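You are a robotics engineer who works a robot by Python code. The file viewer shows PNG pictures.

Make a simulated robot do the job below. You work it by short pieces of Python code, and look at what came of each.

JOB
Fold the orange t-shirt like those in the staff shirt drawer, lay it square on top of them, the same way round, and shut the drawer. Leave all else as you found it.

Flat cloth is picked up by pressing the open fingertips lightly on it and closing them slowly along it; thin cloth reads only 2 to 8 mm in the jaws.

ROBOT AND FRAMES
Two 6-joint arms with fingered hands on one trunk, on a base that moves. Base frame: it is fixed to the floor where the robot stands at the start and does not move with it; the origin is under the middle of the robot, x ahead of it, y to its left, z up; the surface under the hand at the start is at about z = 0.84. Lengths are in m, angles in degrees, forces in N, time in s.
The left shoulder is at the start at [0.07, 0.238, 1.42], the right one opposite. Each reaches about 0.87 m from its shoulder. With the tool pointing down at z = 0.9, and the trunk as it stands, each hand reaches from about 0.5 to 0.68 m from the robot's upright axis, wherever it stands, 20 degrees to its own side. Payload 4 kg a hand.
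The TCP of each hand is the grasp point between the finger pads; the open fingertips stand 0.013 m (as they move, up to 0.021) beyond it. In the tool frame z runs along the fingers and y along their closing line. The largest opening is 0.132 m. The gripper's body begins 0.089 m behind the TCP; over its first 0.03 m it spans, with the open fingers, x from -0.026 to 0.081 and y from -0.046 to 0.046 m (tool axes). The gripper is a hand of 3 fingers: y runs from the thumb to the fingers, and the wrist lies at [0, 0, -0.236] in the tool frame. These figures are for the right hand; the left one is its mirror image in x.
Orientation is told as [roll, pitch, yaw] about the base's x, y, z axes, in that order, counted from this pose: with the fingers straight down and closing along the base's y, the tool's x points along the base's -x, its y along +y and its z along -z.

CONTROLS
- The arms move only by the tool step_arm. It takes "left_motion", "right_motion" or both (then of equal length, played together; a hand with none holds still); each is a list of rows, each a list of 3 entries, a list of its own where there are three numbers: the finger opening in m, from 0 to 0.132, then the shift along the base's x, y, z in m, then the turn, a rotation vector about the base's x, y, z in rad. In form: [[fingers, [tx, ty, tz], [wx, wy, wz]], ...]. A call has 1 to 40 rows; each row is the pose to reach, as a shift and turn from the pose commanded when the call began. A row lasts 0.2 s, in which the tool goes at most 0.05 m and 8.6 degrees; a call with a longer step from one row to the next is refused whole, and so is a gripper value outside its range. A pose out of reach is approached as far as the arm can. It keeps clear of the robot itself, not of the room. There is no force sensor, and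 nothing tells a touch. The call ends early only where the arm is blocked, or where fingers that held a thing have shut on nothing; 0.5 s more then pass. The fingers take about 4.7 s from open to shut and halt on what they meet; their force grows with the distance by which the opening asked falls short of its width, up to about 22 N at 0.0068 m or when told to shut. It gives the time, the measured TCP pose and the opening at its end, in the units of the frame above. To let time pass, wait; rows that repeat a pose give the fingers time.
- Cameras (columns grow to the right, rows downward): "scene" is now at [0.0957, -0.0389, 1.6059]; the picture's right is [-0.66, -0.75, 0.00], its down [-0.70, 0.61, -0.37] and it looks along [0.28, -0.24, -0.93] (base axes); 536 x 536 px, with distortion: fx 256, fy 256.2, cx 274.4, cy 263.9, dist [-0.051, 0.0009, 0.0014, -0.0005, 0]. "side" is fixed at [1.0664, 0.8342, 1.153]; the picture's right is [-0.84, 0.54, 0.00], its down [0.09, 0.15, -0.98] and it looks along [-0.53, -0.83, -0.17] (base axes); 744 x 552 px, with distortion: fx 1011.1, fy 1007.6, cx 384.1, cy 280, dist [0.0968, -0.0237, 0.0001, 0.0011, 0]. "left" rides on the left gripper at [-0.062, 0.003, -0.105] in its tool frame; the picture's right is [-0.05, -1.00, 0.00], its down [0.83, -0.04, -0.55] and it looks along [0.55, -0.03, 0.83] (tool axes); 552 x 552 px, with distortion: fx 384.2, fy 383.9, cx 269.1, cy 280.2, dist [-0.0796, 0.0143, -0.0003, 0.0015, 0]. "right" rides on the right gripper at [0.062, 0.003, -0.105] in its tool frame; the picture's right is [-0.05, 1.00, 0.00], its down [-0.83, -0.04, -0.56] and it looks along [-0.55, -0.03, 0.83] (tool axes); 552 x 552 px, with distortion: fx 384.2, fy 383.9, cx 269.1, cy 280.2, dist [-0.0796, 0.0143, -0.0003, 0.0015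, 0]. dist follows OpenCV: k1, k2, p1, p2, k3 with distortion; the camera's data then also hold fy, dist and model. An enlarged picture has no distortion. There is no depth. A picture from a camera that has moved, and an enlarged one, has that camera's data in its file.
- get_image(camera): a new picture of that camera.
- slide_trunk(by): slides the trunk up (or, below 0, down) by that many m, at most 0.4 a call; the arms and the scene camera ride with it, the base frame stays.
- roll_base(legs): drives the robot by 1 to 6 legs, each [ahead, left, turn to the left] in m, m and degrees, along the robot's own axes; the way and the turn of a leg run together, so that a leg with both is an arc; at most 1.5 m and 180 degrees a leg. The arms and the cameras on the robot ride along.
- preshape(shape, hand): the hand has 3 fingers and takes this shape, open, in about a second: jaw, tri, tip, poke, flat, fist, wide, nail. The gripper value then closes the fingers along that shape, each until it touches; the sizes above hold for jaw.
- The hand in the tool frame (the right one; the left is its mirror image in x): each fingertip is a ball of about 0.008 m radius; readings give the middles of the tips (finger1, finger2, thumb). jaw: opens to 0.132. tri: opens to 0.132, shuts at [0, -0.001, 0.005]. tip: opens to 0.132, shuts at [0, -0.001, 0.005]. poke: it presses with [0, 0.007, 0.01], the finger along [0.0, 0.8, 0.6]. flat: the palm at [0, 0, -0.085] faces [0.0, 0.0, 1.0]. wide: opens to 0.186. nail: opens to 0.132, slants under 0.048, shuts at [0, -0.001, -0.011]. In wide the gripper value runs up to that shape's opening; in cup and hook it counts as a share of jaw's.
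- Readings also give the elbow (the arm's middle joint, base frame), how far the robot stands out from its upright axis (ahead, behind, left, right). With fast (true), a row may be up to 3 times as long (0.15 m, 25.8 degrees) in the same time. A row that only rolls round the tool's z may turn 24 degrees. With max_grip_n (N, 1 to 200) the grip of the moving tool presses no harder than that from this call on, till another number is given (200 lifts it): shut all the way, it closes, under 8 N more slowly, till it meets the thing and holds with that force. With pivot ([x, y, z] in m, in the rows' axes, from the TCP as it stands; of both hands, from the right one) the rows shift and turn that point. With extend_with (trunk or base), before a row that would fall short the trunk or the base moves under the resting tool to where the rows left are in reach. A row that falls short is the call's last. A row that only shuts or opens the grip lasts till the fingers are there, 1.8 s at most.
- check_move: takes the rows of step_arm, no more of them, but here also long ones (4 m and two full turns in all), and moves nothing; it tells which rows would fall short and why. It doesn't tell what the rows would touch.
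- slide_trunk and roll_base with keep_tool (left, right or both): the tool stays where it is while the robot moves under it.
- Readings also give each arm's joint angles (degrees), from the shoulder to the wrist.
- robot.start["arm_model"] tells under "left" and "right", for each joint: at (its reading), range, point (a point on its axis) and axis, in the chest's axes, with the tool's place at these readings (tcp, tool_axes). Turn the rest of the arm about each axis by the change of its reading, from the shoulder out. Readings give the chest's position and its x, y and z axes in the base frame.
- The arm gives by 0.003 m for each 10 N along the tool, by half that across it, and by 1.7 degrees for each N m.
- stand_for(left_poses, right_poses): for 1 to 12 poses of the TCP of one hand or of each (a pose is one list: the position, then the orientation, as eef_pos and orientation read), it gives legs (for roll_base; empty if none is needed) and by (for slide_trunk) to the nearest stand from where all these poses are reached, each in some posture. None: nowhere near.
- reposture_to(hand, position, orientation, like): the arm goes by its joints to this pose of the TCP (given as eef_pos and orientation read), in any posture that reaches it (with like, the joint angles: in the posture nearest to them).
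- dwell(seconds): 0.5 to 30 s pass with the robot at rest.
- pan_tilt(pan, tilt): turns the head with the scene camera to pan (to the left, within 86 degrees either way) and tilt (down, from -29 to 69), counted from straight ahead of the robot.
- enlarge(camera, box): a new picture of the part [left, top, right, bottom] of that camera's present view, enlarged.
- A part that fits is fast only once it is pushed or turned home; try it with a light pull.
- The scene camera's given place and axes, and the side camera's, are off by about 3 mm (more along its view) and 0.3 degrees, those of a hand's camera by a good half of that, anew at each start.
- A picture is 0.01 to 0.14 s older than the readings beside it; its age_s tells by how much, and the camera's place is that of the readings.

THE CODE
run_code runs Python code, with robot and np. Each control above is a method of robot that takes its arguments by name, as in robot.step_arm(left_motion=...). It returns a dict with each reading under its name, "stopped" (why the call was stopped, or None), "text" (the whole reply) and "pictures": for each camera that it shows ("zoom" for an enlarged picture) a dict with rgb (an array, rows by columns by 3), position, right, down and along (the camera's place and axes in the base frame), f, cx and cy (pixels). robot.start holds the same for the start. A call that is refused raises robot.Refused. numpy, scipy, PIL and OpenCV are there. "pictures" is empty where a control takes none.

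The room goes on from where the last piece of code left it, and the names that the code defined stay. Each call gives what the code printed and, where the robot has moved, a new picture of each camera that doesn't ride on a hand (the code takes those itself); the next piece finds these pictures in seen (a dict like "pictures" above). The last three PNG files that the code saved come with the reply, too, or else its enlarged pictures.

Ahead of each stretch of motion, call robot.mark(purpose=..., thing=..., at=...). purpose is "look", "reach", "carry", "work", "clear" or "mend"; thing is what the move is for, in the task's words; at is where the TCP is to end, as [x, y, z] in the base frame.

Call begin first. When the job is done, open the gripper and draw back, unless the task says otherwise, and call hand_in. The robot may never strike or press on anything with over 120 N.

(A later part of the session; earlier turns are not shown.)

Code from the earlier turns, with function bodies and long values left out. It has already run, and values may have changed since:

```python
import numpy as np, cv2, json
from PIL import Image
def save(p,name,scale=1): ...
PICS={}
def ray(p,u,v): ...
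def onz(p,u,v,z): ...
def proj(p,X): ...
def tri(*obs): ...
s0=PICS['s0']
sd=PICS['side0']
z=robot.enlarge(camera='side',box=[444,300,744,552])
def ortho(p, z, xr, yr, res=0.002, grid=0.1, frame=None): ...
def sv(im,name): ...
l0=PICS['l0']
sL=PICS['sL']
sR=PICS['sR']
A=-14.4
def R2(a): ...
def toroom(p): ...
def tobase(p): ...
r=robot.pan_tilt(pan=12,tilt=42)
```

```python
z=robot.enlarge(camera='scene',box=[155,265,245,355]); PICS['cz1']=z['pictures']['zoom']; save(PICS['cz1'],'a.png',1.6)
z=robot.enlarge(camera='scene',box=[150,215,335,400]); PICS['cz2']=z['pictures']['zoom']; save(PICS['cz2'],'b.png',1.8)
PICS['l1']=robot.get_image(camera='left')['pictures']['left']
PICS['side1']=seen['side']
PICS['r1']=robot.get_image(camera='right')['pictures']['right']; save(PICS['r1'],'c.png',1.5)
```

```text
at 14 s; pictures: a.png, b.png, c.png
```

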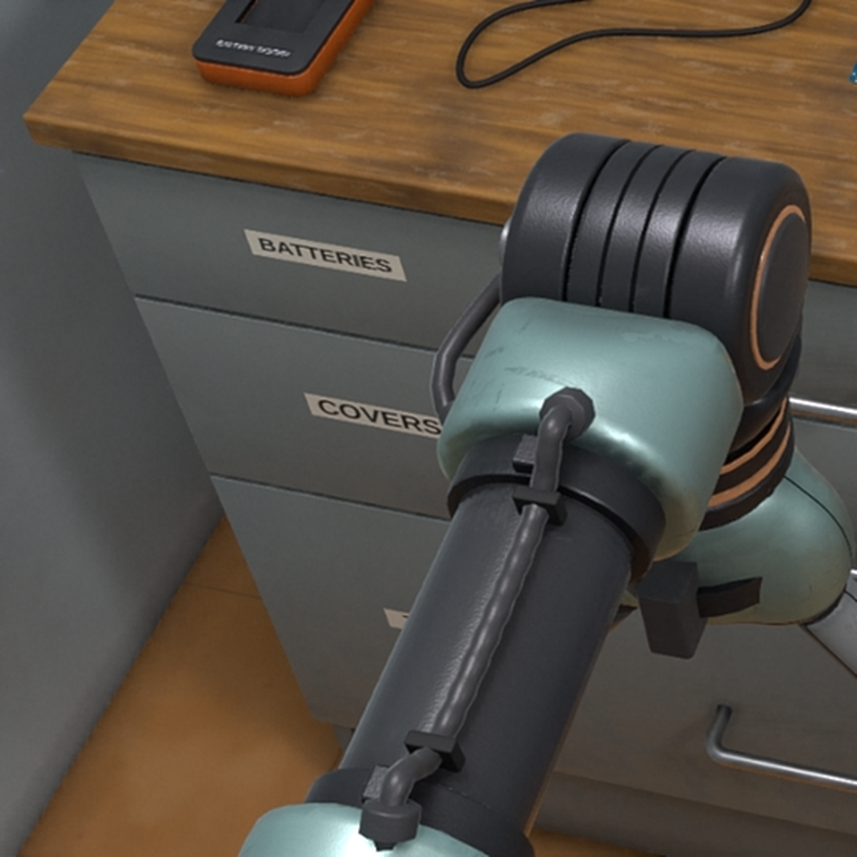

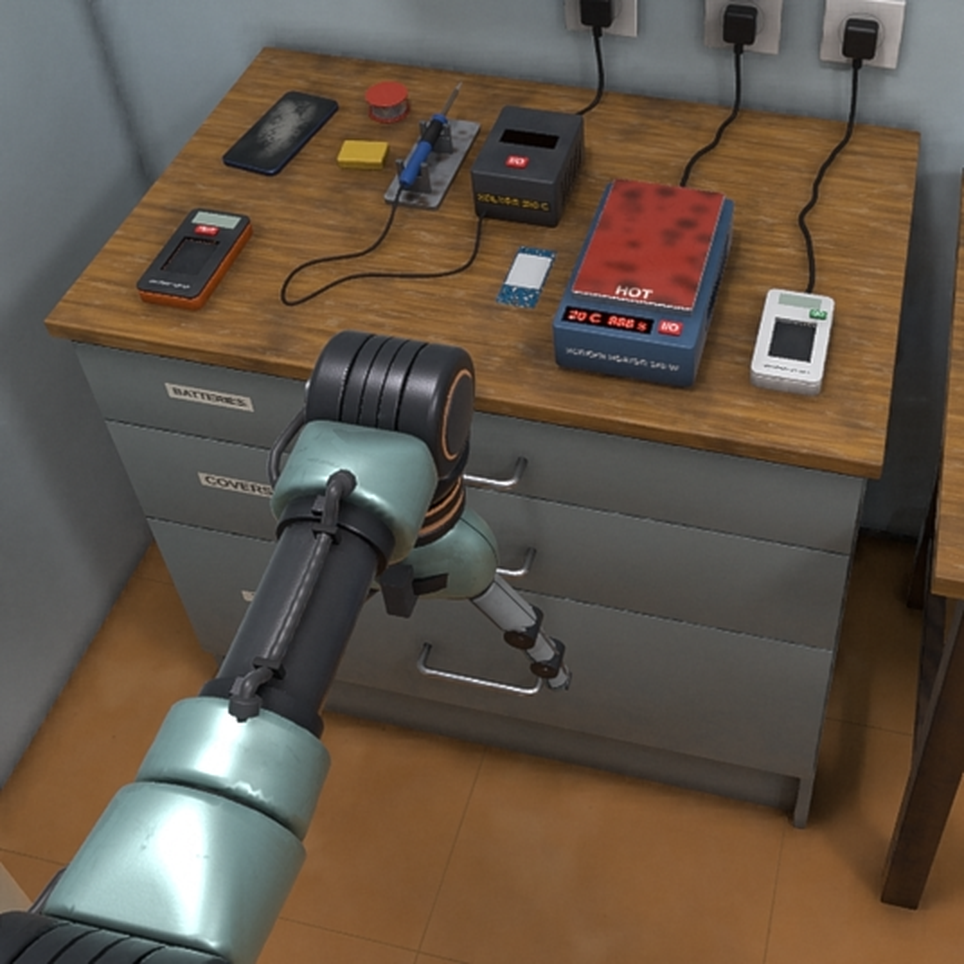

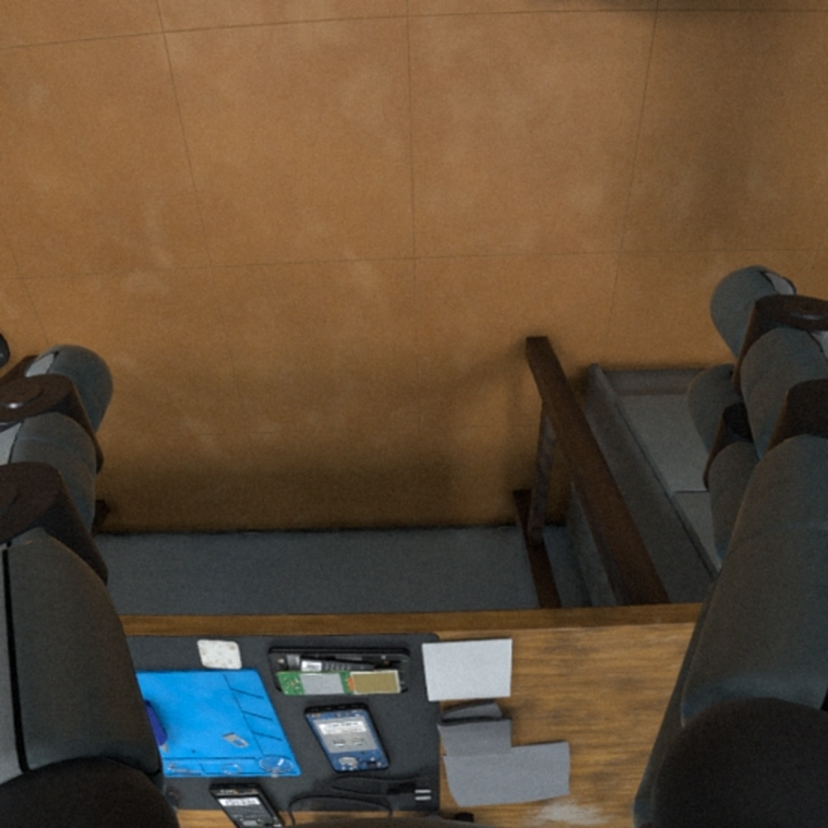

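```python
cz=PICS['cz2'];k=1.8
def onu(p,u,v,U):
    o,w=ray(p,u,v);o=toroom(o);w=toroom(w);return o+w*(U-o[0])/w[0]
print({a:b for a,b in cz.items() if a!='rgb'})
f=toroom(onz(cz,800/k,827/k,0));print('foot',f)
print('foot r1',toroom(onz(PICS['r1'],595/1.5,364/1.5,0)))
print('plinth', toroom(onz(cz,330/k,718/k,0)),toroom(onz(cz,790/k,812/k,0)))
U=f[0]+0.018
for n,(u,v) in dict(br=(815,779),r2=(833,651),r1=(849,555),rt=(863,480),l2=(148,517),l1=(105,420),lt=(75,343),hl=(427,647),h2=(533,550),h1=(523,460),lab=(245,595)).items(): print(n,onu(cz,u/k,v/k,U))
for d in (0.03,0.04,0.05):
  print(d,[onu(cz,u/k,v/k,U+d) for u,v in [(423,669),(535,692),(516,482),(526,572)]])
print('top',[onu(cz,u/k,v/k,U+0.02) for u,v in [(46,323),(883,467)]])
print('wall floor',toroom(onz(cz,150/k,542/k,0)),toroom(onz(cz,0,790/k,0)),'bench leg',toroom(onz(cz,885/k,903/k,0)),toroom(onz(cz,917/k,908/k,0)))
c0=PICS['c0']
print('blue leg',toroom(onz(c0,343/2,932/2,0)))
for h in (0.75,0.8,0.85): print(h,'blue corner',toroom(onz(c0,260/2,813/2,h)),toroom(onz(sR,1014/2,982/2,h)),'bench',toroom(onz(c0,660/2,655/2,h)))
print('blue far corner',toroom(tri((sd,337,267),(sR,612/2,655/2))[0]))
for h in (0.3,0.4,0.5): print(h,'bin',toroom(onz(c0,252/2,778/2,h)),toroom(onz(c0,298/2,765/2,h)))
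print('robot',toroom([-0.1586,-0.0008]))
print('base front',[toroom(onz(c0,u/2,v/2,0.25)) for u,v in [(500,995),(625,1022),(456,1040),(657,1070)]])
```

```text
{'position': array([-0.294 ,  0.0164,  1.6385]), 'right': array([ 0.0293,  0.9996, -0.0012]), 'down': array([ 0.6706, -0.0206, -0.7416]), 'along': array([-0.7413,  0.0209, -0.6709]), 'f': 725.2, 'cx': 361.2, 'cy': 140.9, 'age_s': 0.034}
foot [-1.0465 -0.0369  0.    ]
foot r1 [-1.0478 -0.0374  0.    ]
plinth [-1.0539 -0.6729  0.    ] [-1.0627 -0.0519  0.    ]
br [-1.0285 -0.0297  0.1676]
r2 [-1.0285 -0.0343  0.4428]
r1 [-1.0285 -0.0348  0.6097]
rt [-1.0285 -0.0339  0.7222]
l2 [-1.0285 -0.8018  0.4407]
l1 [-1.0285 -0.8036  0.6057]
lt [-1.0285 -0.8001  0.721 ]
hl [-1.0285 -0.4914  0.2839]
h2 [-1.0285 -0.3483  0.5197]
h1 [-1.0285 -0.3489  0.6642]
lab [-1.0285 -0.7125  0.3164]
0.03 [array([-0.9985, -0.4848,  0.2884]), array([-0.9985, -0.3518,  0.2896]), array([-0.9985, -0.3463,  0.6691]), array([-0.9985, -0.3464,  0.5246])]
0.04 [array([-0.9885, -0.4788,  0.3074]), array([-0.9885, -0.3476,  0.3086]), array([-0.9885, -0.3422,  0.6828]), array([-0.9885, -0.3423,  0.5403])]
0.05 [array([-0.9785, -0.4728,  0.3264]), array([-0.9785, -0.3435,  0.3276]), array([-0.9785, -0.3381,  0.6964]), array([-0.9785, -0.3382,  0.556 ])]
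top [array([-1.0085, -0.803 ,  0.7676]), array([-1.0085, -0.02  ,  0.7686])]
wall floor [-1.2595 -1.0499  0.    ] [-0.8678 -1.0481 -0.    ] bench leg [-0.9775  0.0758 -0.    ] [-0.9802  0.1139 -0.    ]
blue leg [-0.4094 -0.6359  0.    ]
0.75 blue corner [-0.4668 -0.5824  0.75  ] [-0.4819 -0.5676  0.75  ] bench [-0.9199  0.0315  0.75  ]
0.8 blue corner [-0.4568 -0.5529  0.8   ] [-0.4509 -0.5405  0.8   ] bench [-0.8844  0.0265  0.8   ]
0.85 blue corner [-0.4468 -0.5233  0.85  ] [-0.42   -0.5134  0.85  ] bench [-0.8489  0.0215  0.85  ]
blue far corner [ 0.2356 -1.034   0.7973]
0.3 bin [-0.627  -0.9205  0.3   ] [-0.6867 -0.8218  0.3   ]
0.4 bin [-0.6017 -0.856   0.4   ] [-0.657  -0.7647  0.4   ]
0.5 bin [-0.5765 -0.7915  0.5   ] [-0.6273 -0.7075  0.5   ]
robot [-0.1534 -0.0402]
base front [array([-0.3679, -0.1794,  0.25  ]), array([-0.3808,  0.0775,  0.25  ]), array([-0.2795, -0.244 ,  0.25  ]), array([-0.3212,  0.1474,  0.25  ])]
at 14 s; pictures: none, as the robot has not moved
```

```python
from scipy.spatial.transform import Rotation as Rot, Slerp
from scipy.optimize import least_squares
from scipy.interpolate import PchipInterpolator, CubicSpline
AM=robot.start['arm_model']
R0=np.diag([-1.,1,-1])
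def rpy2R(o): return Rot.from_euler('xyz',o,degrees=True).as_matrix()@R0
def R2rpy(R): return Rot.from_matrix(R@R0.T).as_euler('xyz',degrees=True)
def Rz(a): return Rot.from_euler('z',a,degrees=True).as_matrix()
def Ry(a): return Rot.from_euler('y',a,degrees=True).as_matrix()
def Rx(a): return Rot.from_euler('x',a,degrees=True).as_matrix()
IDX=[0,1,3,4,5,6]
def rod(a,t):
    K=np.array([[0,-a[2],a[1]],[a[2],0,-a[0]],[-a[1],a[0],0]]);return np.eye(3)+np.sin(t)*K+(1-np.cos(t))*K@K
def fk(h,q,pts=False):
    m=AM[h];R=np.eye(3);t=np.zeros(3);P=[];AX=[]
    for i in IDX:
        a=np.array(m['axis'][i]);a/=np.linalg.norm(a);p=np.array(m['point'][i])
        P.append(R@p+t);AX.append(R@a)
        Ri=rod(a,np.radians(q[i]-m['at'][i]));t=R@(p-Ri@p)+t;R=R@Ri
    p=R@np.array(m['tcp'])+t;Rt=R@np.array(m['tool_axes']).T
    return (p,Rt,P,AX) if pts else (p,Rt)
def ik(h,p,R,q0,it=60):
    q=np.array(q0,float);rg=np.array(AM[h]['range'])
    for _ in range(it):
        pp,RR,P,AX=fk(h,q,True)
        e=np.r_[p-pp,0.25*Rot.from_matrix(R@RR.T).as_rotvec()]
        if np.linalg.norm(e)<2e-5:break
        J=np.array([np.r_[np.cross(a,pp-o),0.25*a] for o,a in zip(P,AX)]).T
        dq=J.T@np.linalg.solve(J@J.T+1e-4*np.eye(6),e)
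        m=np.abs(dq).max()
        if m>0.3:dq*=0.3/m
        q[IDX]+=np.degrees(dq);q=np.clip(q,rg[:,0],rg[:,1])
    return q,np.linalg.norm(e)
S={}
def upd(r):
    S.update({k:v for k,v in r.items() if k!='pictures'});return r
upd(r)
def chest(): return np.array(S['chest position']),np.array(S['chest axes']).T
def pose(h): return np.array(S[h+'_eef_pos']),rpy2R(S[h+'_orientation'])
RA=Rz(A)
def rpose(h): p,R=pose(h); return RA.T@p,RA.T@R
def rstand():
    x,y,a=S['robot x, y, heading'];q=toroom([x,y]);return np.array([q[0],q[1],(a-A+180)%360-180,S['chest position'][2]])
def tochest(p,R,st):  # room pose -> chest frame for stand (u,v,heading,zchest)
    Rc=Rz(st[2]);c=np.array([st[0],st[1],st[3]])+Rc@np.array([0.004,0,0]);return Rc.T@(np.array(p)-c),Rc.T@R
def fromchest(p,st):
    Rc=Rz(st[2]);c=np.array([st[0],st[1],st[3]])+Rc@np.array([0.004,0,0]);return Rc@p+c
def mkR(z,y):
    z=np.array(z,float);z/=np.linalg.norm(z);y=np.array(y,float);y-=z*(y@z);y/=np.linalg.norm(y);return np.array([np.cross(y,z),y,z]).T
for h in ('left','right'):
    p,R=fk(h,S[h+'_joint angles']);c,Rc=chest();print(h,Rc@p+c,S[h+'_eef_pos'],R2rpy(Rc@R))
print(rstand())
def iks(h,p,R,st,n=25):
    pc,Rc=tochest(p,R,st);rg=np.array(AM[h]['range']);out=[];rs=np.random.RandomState(0)
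    for i in range(n):
        q,e=ik(h,pc,Rc,rs.uniform(rg[:,0],rg[:,1])*0.8)
        if e<1e-3 and not any(np.abs(q-o).max()<3 for o in out): out.append(q)
    return out
for pit in (20,30,45):
  c,s=np.cos(np.radians(pit)),np.sin(np.radians(pit))
  for sg in (1,-1):
    R=mkR([-c,0,-s],[0,0,sg])
    for u in (-0.997,-0.65):
        print(pit,sg,u,[q.round(0) for q in iks('left',[u,-0.418,0.3],R,[-0.33,-0.15,180,0.84])])
```

```text
left [-0.7423 -0.1025  0.8986] [-0.7441, -0.1014, 0.8976] [ -0.0036   0.0072 166.3144]
right [-0.4048  0.4705  0.9933] [-0.4066, 0.4722, 0.992] [  0.1094   0.0483 166.2983]
[  -0.1534   -0.0401 -179.6       1.4192]
20 1 -0.997 [array([  12.,    3.,    0.,   54.,  155.,   -4., -152.]), array([ 12.,   3.,   0.,  54., -25.,   4.,  28.])]
20 1 -0.65 [array([-46.,   6.,   0.,  98.,   8.,  17.,  -3.])]
20 -1 -0.997 [array([  12.,    3.,    0.,   54.,  -25.,    4., -152.]), array([ 12.,   3.,   0.,  54., 155.,  -4.,  28.])]
20 -1 -0.65 []
30 1 -0.997 [array([ 12.,   3.,   0.,  62.,   9., -14.,  -7.])]
30 1 -0.65 [array([-47.,   7.,   0., 107.,  93.,   2., -87.]), array([-47.,   7.,   0., 107., -87.,  -2.,  93.]), array([-47.,   7.,   0., 107., -84.,  -2.,  90.]), array([-47.,   7.,   0., 107.,  96.,   2., -90.])]
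30 -1 -0.997 []
30 -1 -0.65 [array([-47.,   7.,   0., 107., -85.,  -2., -88.]), array([-47.,   7.,   0., 107.,  91.,   2.,  95.]), array([-47.,   7.,   0., 107., -90.,  -2., -84.]), array([-47.,   7.,   0., 107., -98.,  -2., -76.])]
45 1 -0.997 [array([ 17.,   3.,   0.,  65.,   5., -37.,  -2.])]
45 1 -0.65 [array([-46.,   8.,   0., 117.,  -0., -26.,   9.])]
45 -1 -0.997 []
45 -1 -0.65 [array([ -46.,    8.,    0.,  117.,   -0.,  -26., -171.])]
at 14 s; pictures: none, as the robot has not moved
```

```python
CMD={}
def sync(hs=('left','right')):
    for h in hs:
        p,R=rpose(h);w=CMD[h][2] if h in CMD else S[h+'_width'];CMD[h]=(p,R,w)
sync()
def dense(wps,n=60,rnd=0.35):
    # wps list of (p,R,w); piecewise linear with rounded corners; returns arrays over s in [0,len-1]
    m=len(wps)-1;s=np.linspace(0,m,m*n+1)
    P=np.array([w[0] for w in wps],float);W=np.array([w[2] for w in wps],float)
    Pd=np.stack([np.interp(s,np.arange(m+1),P[:,i]) for i in range(3)],1);Wd=np.interp(s,np.arange(m+1),W)
    Rd=Slerp(np.arange(m+1),Rot.from_matrix(np.array([w[1] for w in wps])))(s)
    if rnd:
        k=int(rnd*n)
        for j in range(1,m):
            a,b,c=Pd[j*n-k].copy(),P[j],Pd[j*n+k].copy();t=np.linspace(0,1,2*k+1)[:,None]
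            Pd[j*n-k:j*n+k+1]=(1-t)**2*a+2*t*(1-t)*b+t*t*c
    return Pd,Rd,Wd
def plan(paths,v=0.04,w=7.0,rnd=0.35,ease=True,nmin=1):
    D={h:dense([CMD[h]]+[(np.array(a,float),b,c) for a,b,c in ws],rnd=rnd) for h,ws in paths.items()}
    cost=None
    for h,(P,Rd,W) in D.items():
        c=np.maximum(np.linalg.norm(np.diff(P,axis=0),axis=1)/v,np.degrees((Rd[1:]*Rd[:-1].inv()).magnitude())/w)
        cost=c if cost is None else np.maximum(cost,c)
    T=np.r_[0,np.cumsum(cost+1e-6)];tot=T[-1]
    if ease and tot>2:
        n=max(int(np.ceil(tot+1.5)),nmin);sp=np.minimum(1,np.minimum(np.arange(1,n+1),np.arange(n,0,-1))*0.42)
        ts=np.cumsum(sp)/sp.sum()*tot
    else:
        n=max(int(np.ceil(tot)),nmin);ts=np.arange(1,n+1)/n*tot
    fi=np.interp(ts,T,np.arange(len(T)));out={}
    for h,(P,Rd,W) in D.items():
        ar=np.arange(len(T));sl=Slerp(ar,Rd)(np.clip(fi,0,len(T)-1)).as_matrix()
        out[h]=[(np.array([np.interp(f,ar,P[:,i]) for i in range(3)]),sl[j],float(np.interp(f,ar,W))) for j,f in enumerate(fi)]
    return out
def rows(h,seq,base=None):
    p0,R0_,_=base or CMD[h]
    return [[round(float(np.clip(w,0,0.132)),4),[round(float(x),5) for x in RA@(p-p0)],[round(float(x),5) for x in RA@Rot.from_matrix(R@R0_.T).as_rotvec()]] for p,R,w in seq]
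def brief():
    for h in ('left','right'):
        p,R=rpose(h);print(h,p,'rpy',R2rpy(R).round(1),'w',S[h+'_width'],'err',(p-CMD[h][0]).round(4),'q',S[h+'_joint angles'])
    print('stand',rstand(),'t',S['time'],'stopped',S['stopped'])
def play(seqs,**kw):
    n=len(next(iter(seqs.values())));k=int(np.ceil(n/40));b=[round(i*n/k) for i in range(k+1)]
    for i0,i1 in zip(b[:-1],b[1:]):
        r=upd(robot.step_arm(**{h+'_motion':rows(h,s[i0:i1]) for h,s in seqs.items()},**kw))
        if r['stopped']:
            print('STOPPED',r['stopped']);print(r['text'][:600])
            for h,s in seqs.items(): CMD[h]=(*rpose(h),s[i1-1][2])
            return r
        for h,s in seqs.items(): CMD[h]=s[i1-1]
    return r
def go(left=None,right=None,v=0.04,w=7.0,rnd=0.35,nmin=1,**kw):
    return play(plan({h:x for h,x in (('left',left),('right',right)) if x},v,w,rnd,nmin=nmin),**kw)
def simq(seqs,st=None,q0=None,show=True):
    st=rstand() if st is None else st;res={}
    for h,s in seqs.items():
        q=np.array(S[h+'_joint angles'] if q0 is None else q0[h],float);Q=[q];E=[]
        for p,R,_ in s:
            q,e=ik(h,*tochest(p,R,st),q);Q.append(q);E.append(e)
        Q=np.array(Q);res[h]=Q
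        if show: print(h,'n',len(s),'maxerr %.4f'%max(E),'maxstep %.1f'%np.abs(np.diff(Q,axis=0)).max(),'min',Q.min(0).round(0),'max',Q.max(0).round(0),'end',Q[-1].round(0))
    return res
def mark(purpose,thing,at): robot.mark(purpose=purpose,thing=thing,at=[round(float(x),3) for x in tobase(at)])
def legto(u,v,hd,st=None):
    st=rstand() if st is None else st
    d=R2(st[2]).T@np.array([u-st[0],v-st[1]]);th=(hd-st[2]+180)%360-180;t=np.radians(th)
    if abs(t)>1e-4:
        V=np.array([[np.sin(t),-(1-np.cos(t))],[1-np.cos(t),np.sin(t)]])/t;d=np.linalg.solve(V,d)
    return [round(float(d[0]),4),round(float(d[1]),4),round(float(th),2)]
def drive(*targets,**kw):
    st=rstand();legs=[]
    for t in targets: legs.append(legto(*t,st=st));st=t
    r=upd(robot.roll_base(legs=legs,**kw));sync()
    if r['stopped']:print('STOPPED',r['stopped'])
    return r
def trunk(z,**kw):
    d=z-S['chest position'][2];n=int(np.ceil(abs(d)/0.4))
    for i in range(n):
        r=upd(robot.slide_trunk(by=round(d/n,4),**kw))
        if r['stopped']:print('STOPPED',r['stopped']);break
    sync();return r
def pic(c,name=None,scale=1.5):
    p=robot.get_image(camera=c)['pictures'][c]
    if name: save(p,name,scale)
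    return p
def zoom(c,box,name=None,scale=1.6):
    p=robot.enlarge(camera=c,box=[int(round(b)) for b in box])['pictures']['zoom']
    if name: save(p,name,scale)
    return p
c,s=np.cos(np.radians(42)),np.sin(np.radians(42))
RH=mkR([-c,0,-s],[0,0,1])
ST1=np.array([-0.33,-0.15,180,0.86]);st=rstand()
pre=np.array([-0.997,-0.418,0.3])-0.13*RH[:,2]
tgt=pre-np.array([ST1[0]-st[0],ST1[1]-st[1],ST1[3]-st[3]])
sq=plan({'left':[(tgt,RH,0.04)]});simq(sq);print(tgt)
mark('reach','staff shirt drawer handle',pre)
play(sq);brief()
PICS['c1']=pic('scene')
PICS['cz3']=zoom('scene',[165,290,275,400],'a.png')
```

```text
left n 16 maxerr 0.0000 maxstep 6.7 min [ -4.  -5.   0.  71. -15. -95.   1.] max [ 24.   5.   0. 100.   5. -48.  90.] end [ -4.   5.   0. 100.   5. -48.   1.]
[-0.7238 -0.3081  0.9462]
left [-0.7223 -0.3093  0.9464] rpy [48.   0.1 89.9] w 0.0389 err [ 0.0016 -0.0012  0.0002] q [-4.0, 5.5, 0.0, 100.5, 5.3, -48.5, 0.3]
right [-0.511   0.3562  0.9921] rpy [   0.1    0.1 -179.3] w 0.132 err [ 0.0002 -0.      0.0001] q [-15.2, 55.9, 0.0, 118.7, 53.2, -91.7, -66.5]
stand [  -0.1534   -0.0401 -179.6       1.4192] t 18.8 stopped None
at 19 s; pictures: scene, side, a.png
```

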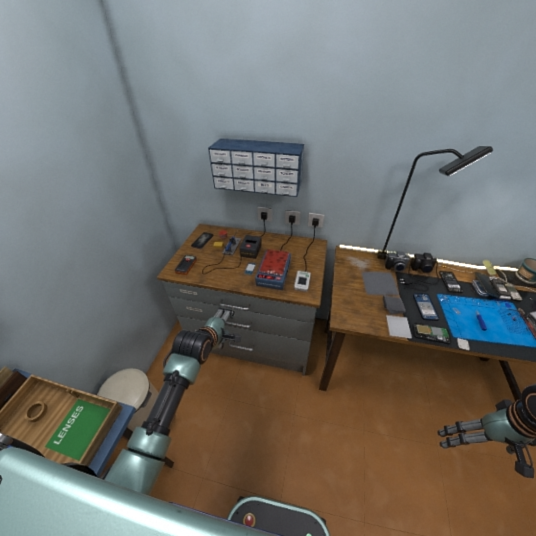

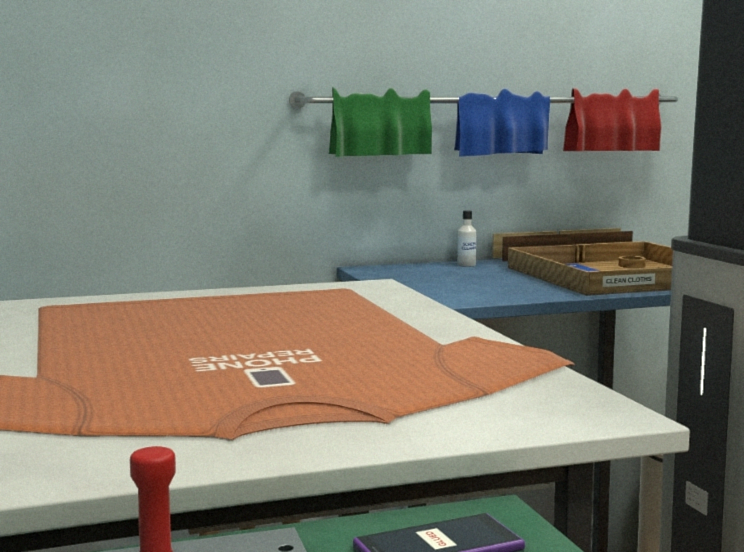

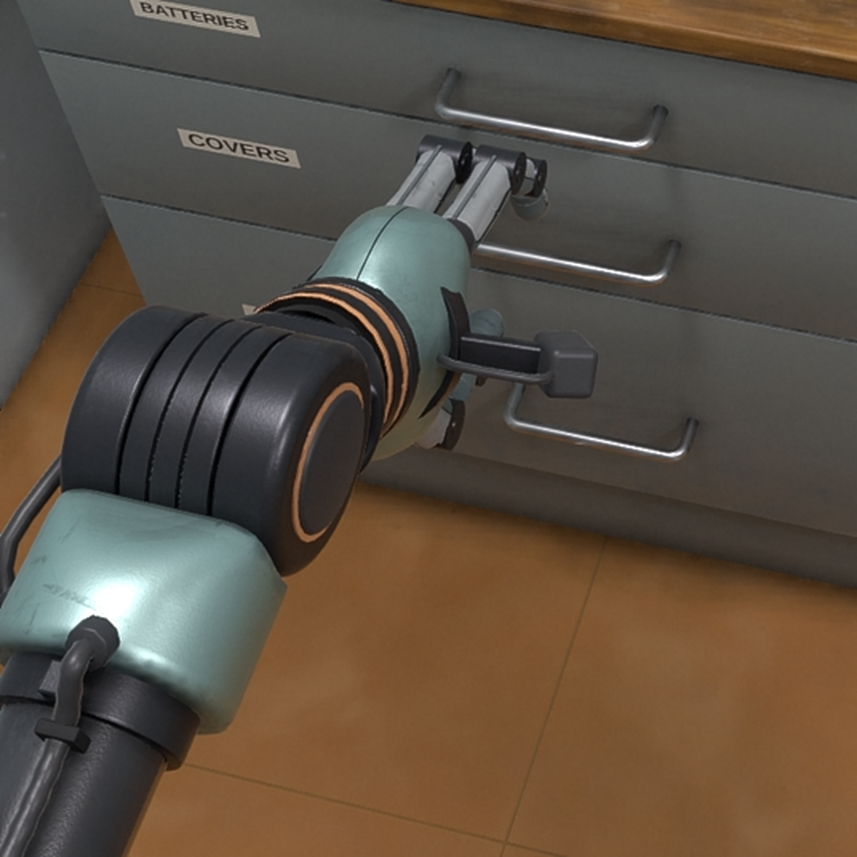

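```python
PICS['l2']=pic('left','b.png')
mark('reach','staff shirt drawer handle',pre)
drive((-0.33,-0.15,180));brief()
PICS['c2']=pic('scene','a.png',2)
PICS['l3']=pic('left','c.png')
```

```text
left [-0.9025 -0.4188  0.946 ] rpy [47.9  0.  89.7] w 0.0389 err [0. 0. 0.] q [-3.9, 5.4, 0.0, 100.5, 5.2, -48.5, 0.3]
right [-0.6878  0.2453  0.992 ] rpy [   0.1    0.2 -179.6] w 0.132 err [0. 0. 0.] q [-15.2, 56.0, 0.0, 118.7, 53.2, -91.7, -66.5]
stand [  -0.3326   -0.1521 -179.7       1.4192] t 21.1 stopped None
at 21 s; pictures: scene, side, b.png, a.png, c.png
```

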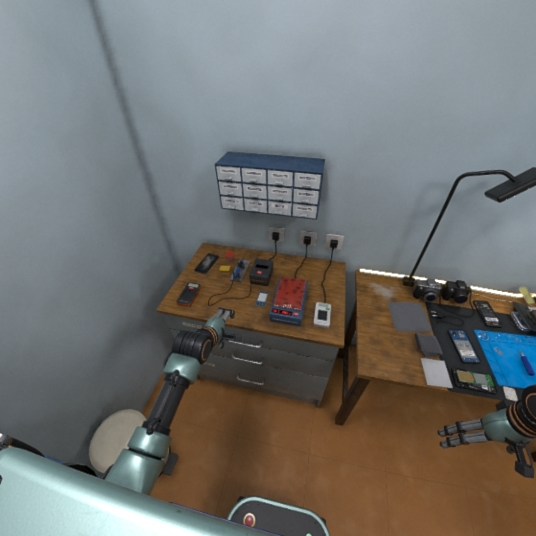

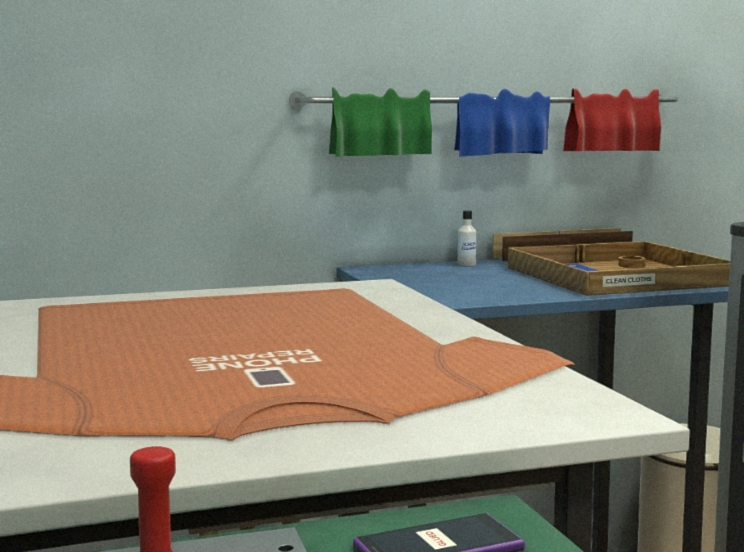

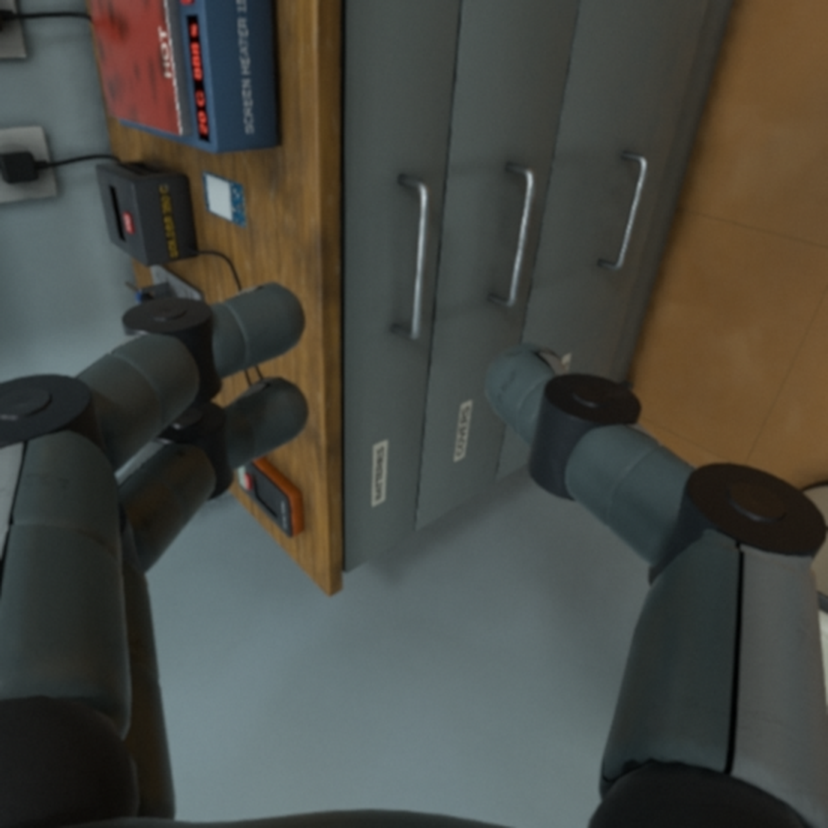

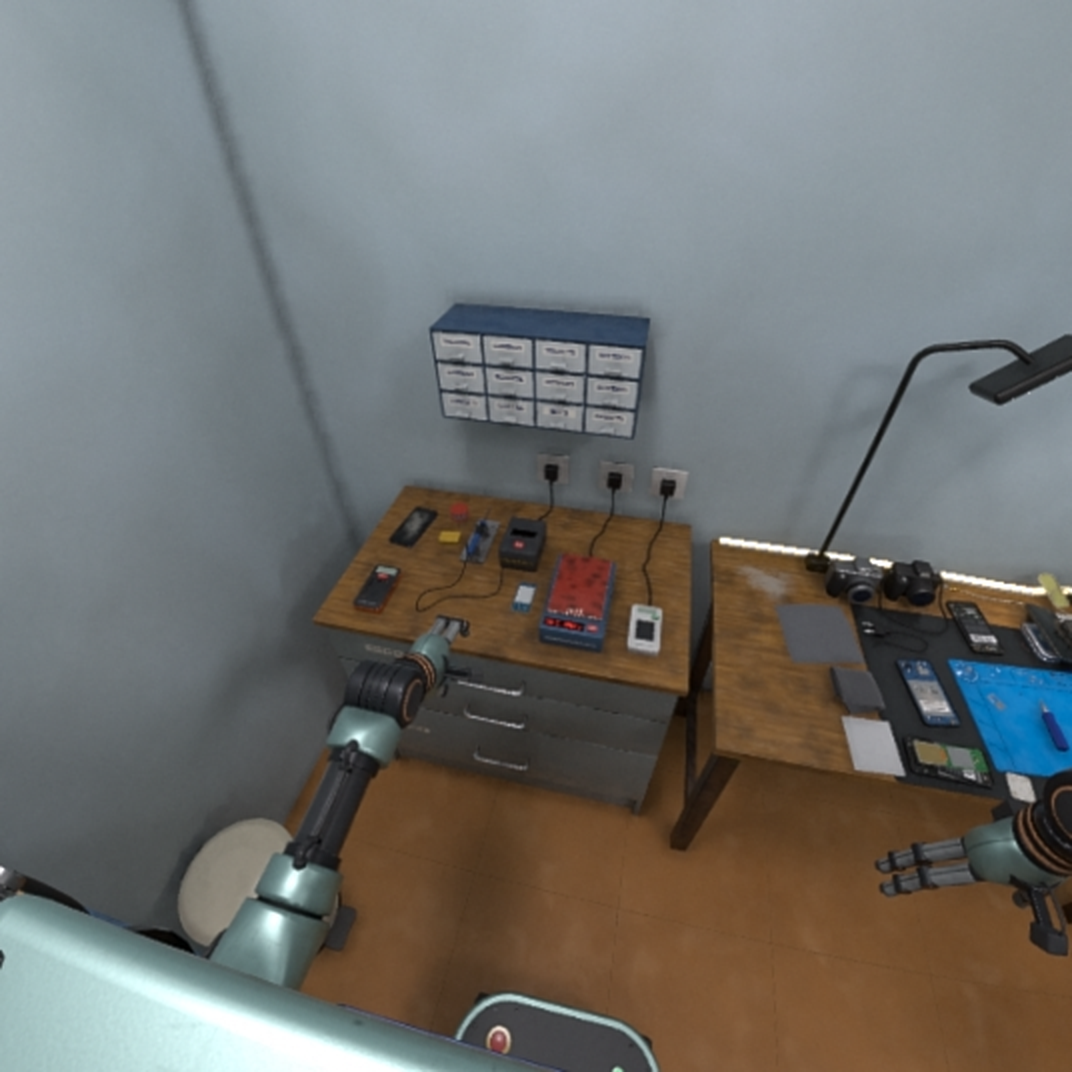

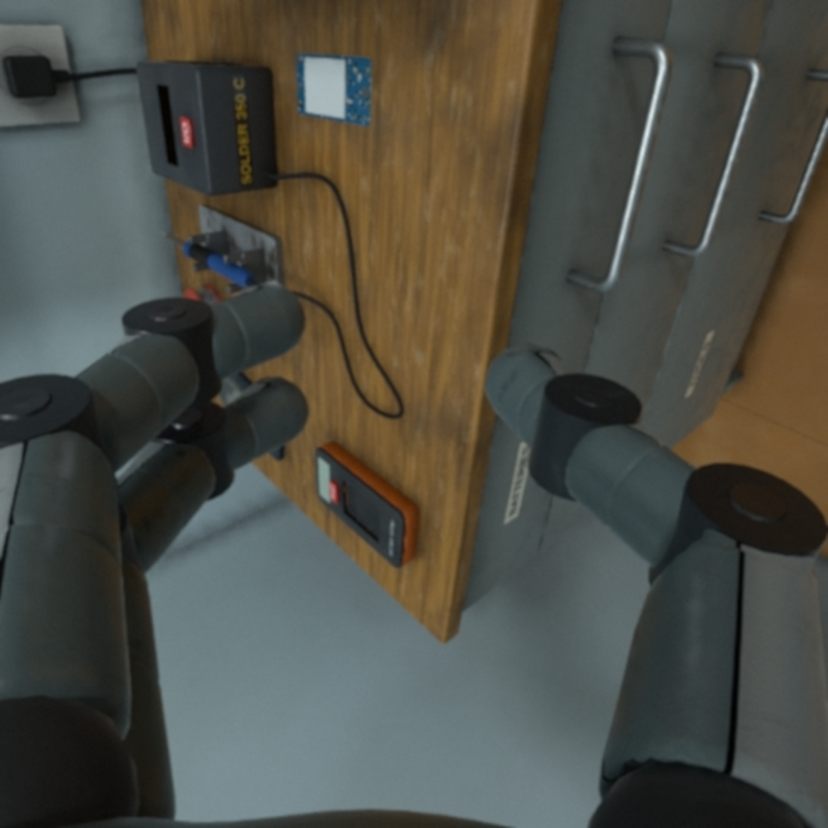

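```python
print(S['stands out'])
mark('reach','staff shirt drawer handle',pre)
trunk(0.86);brief()
PICS['c3']=pic('scene')
PICS['l4']=pic('left','c.png')
PICS['cz4']=zoom('scene',[130,215,310,395],'a.png',1.8)
```

```text
[0.61, 0.27, 0.32, 0.58]
left [-0.901  -0.4186  0.3882] rpy [48.   0.1 89.7] w 0.0389 err [0. 0. 0.] q [-3.8, 5.4, 0.0, 100.5, 5.2, -48.6, 0.3]
right [-0.6863  0.2457  0.4334] rpy [   0.1    0.1 -179.6] w 0.132 err [0. 0. 0.] q [-15.1, 55.9, 0.0, 118.6, 53.2, -91.7, -66.6]
stand [  -0.3325   -0.1521 -179.7       0.8603] t 29.0 stopped None
at 29 s; pictures: scene, side, c.png, a.png
```

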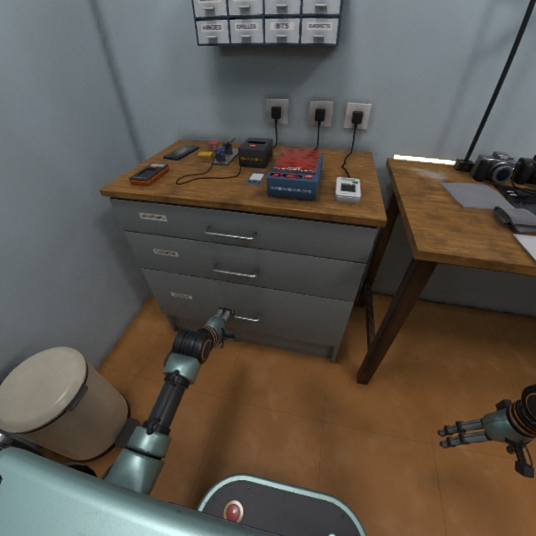

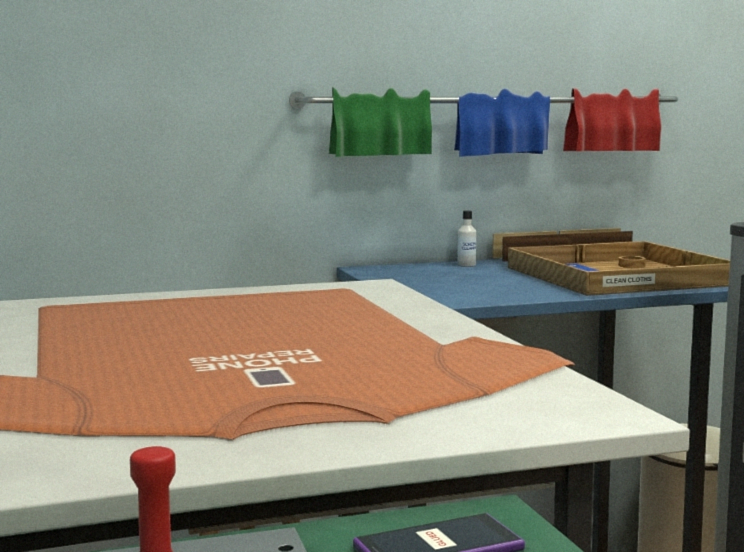

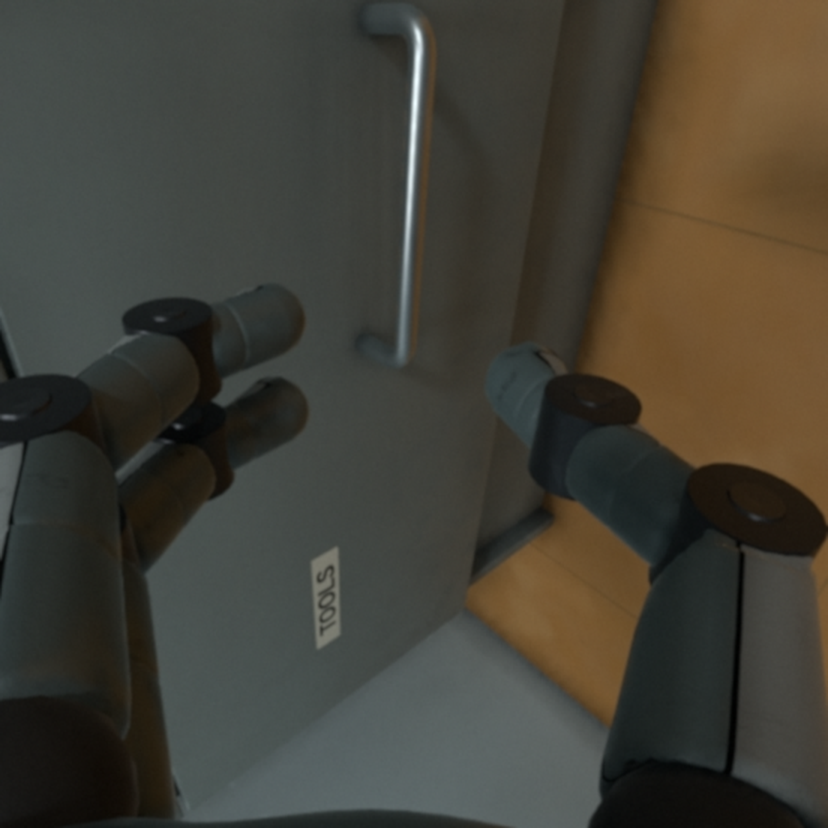

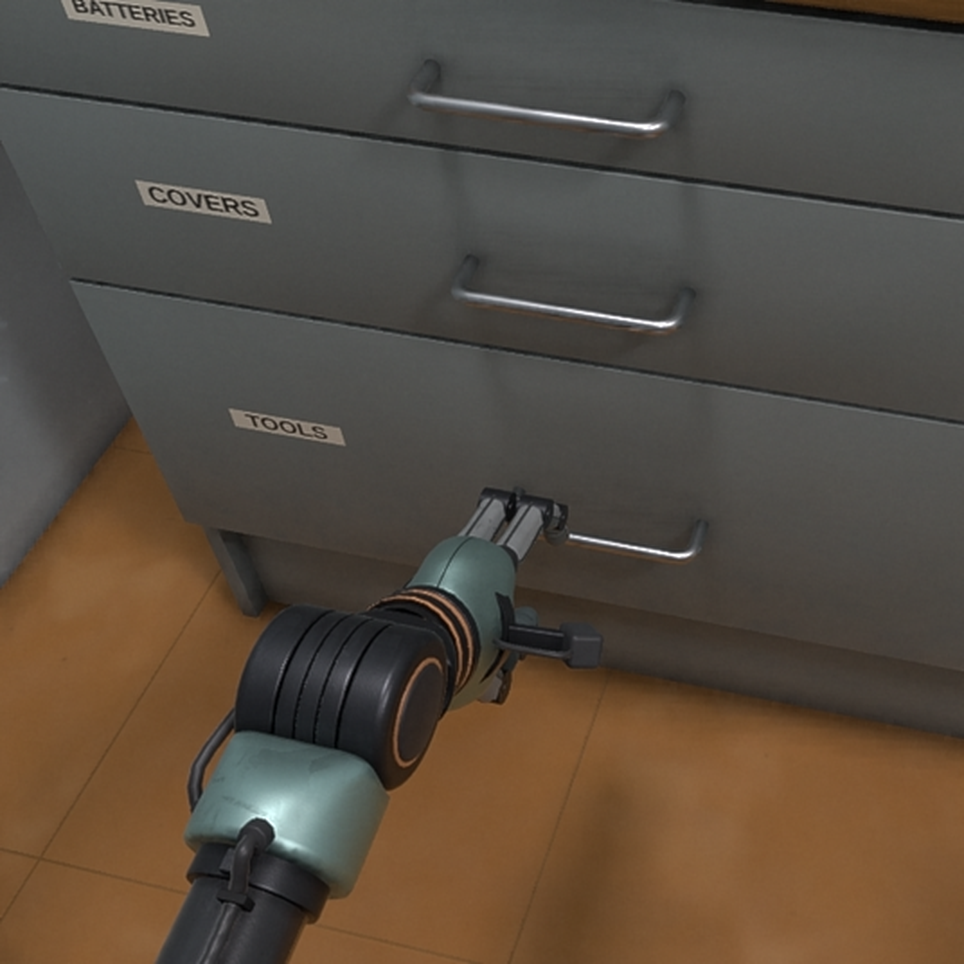

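```python
mark('look','staff shirt drawer',[0.24,0.11,0.946])
trunk(1.42)
r=upd(robot.roll_base(legs=[[0,0,-179.9]]));sync();brief()
upd(robot.pan_tilt(pan=0,tilt=52))
PICS['t0']=pic('scene','a.png',2)
```

```text
left [0.231  0.1319 0.9473] rpy [ 47.9   0.1 -88.6] w 0.0389 err [0. 0. 0.] q [-3.8, 5.4, 0.0, 100.4, 5.2, -48.5, 0.3]
right [ 0.0355 -0.5384  0.9921] rpy [0.1 0.1 2.1] w 0.132 err [0. 0. 0.] q [-15.2, 55.9, 0.0, 118.6, 53.1, -91.6, -66.6]
stand [-0.3353 -0.1518  2.2     1.4197] t 44.5 stopped None
at 46 s; pictures: scene, side, a.png
```

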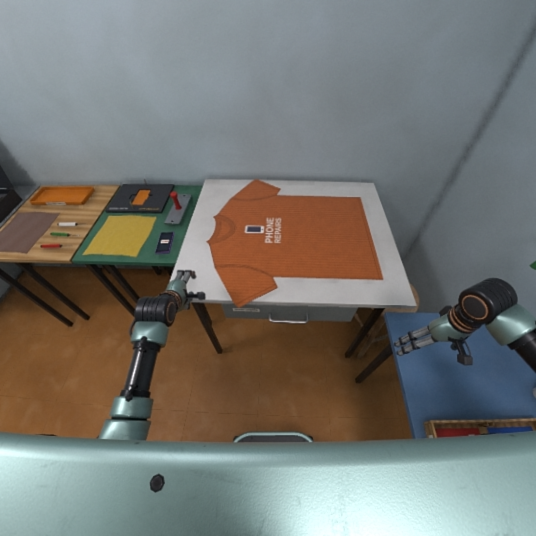

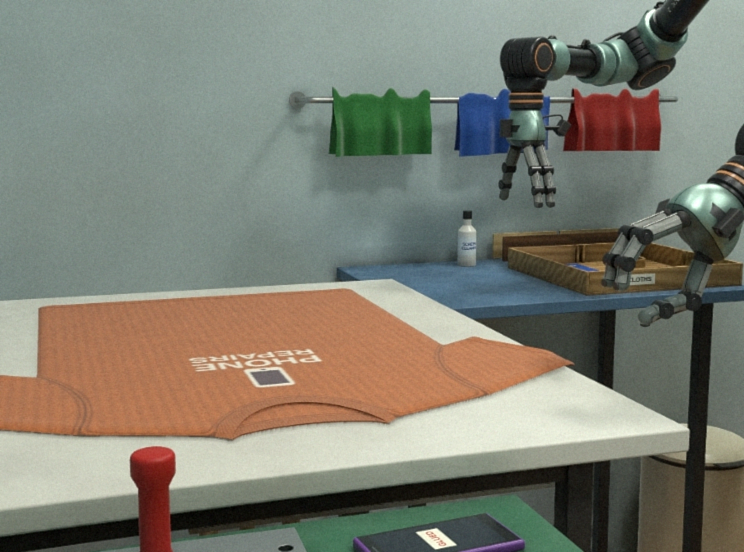

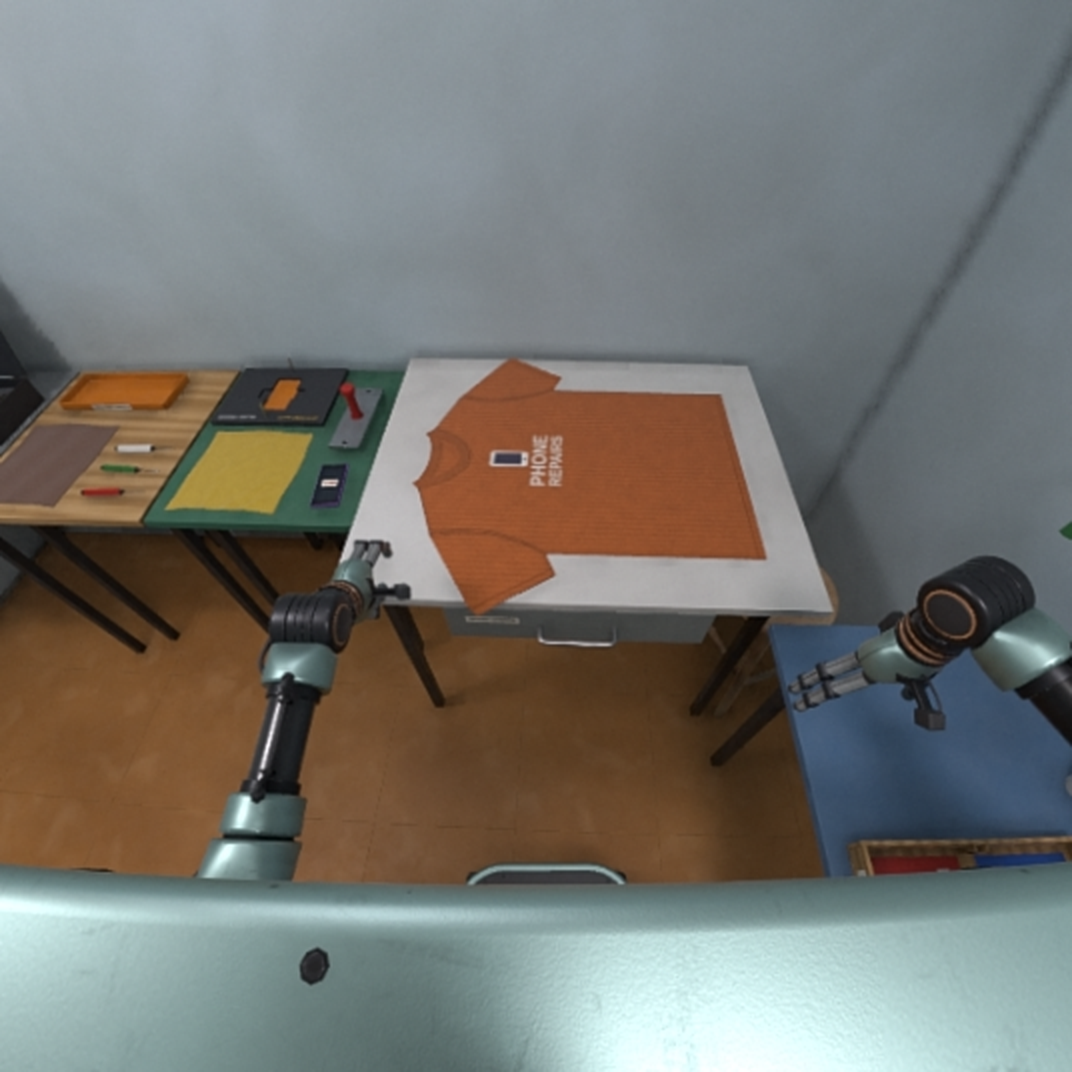

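```python
PICS['tz0']=zoom('scene',[215,245,365,395],'a.png',1.9)
PICS['tz1']=zoom('scene',[165,120,425,380])
PICS['l5']=pic('left','b.png')
def rortho(p,z,ur,vr,res=0.001,grid=0.05): return ortho(p,z,ur,vr,res,grid,frame=(0,0,A))
sv(rortho(PICS['tz1'],0.842,(0.15,1.05),(-0.7,0.33)),'c.png')
PICS['side2']=seen['side']
```

```text
at 46 s; pictures: a.png, b.png, c.png
```

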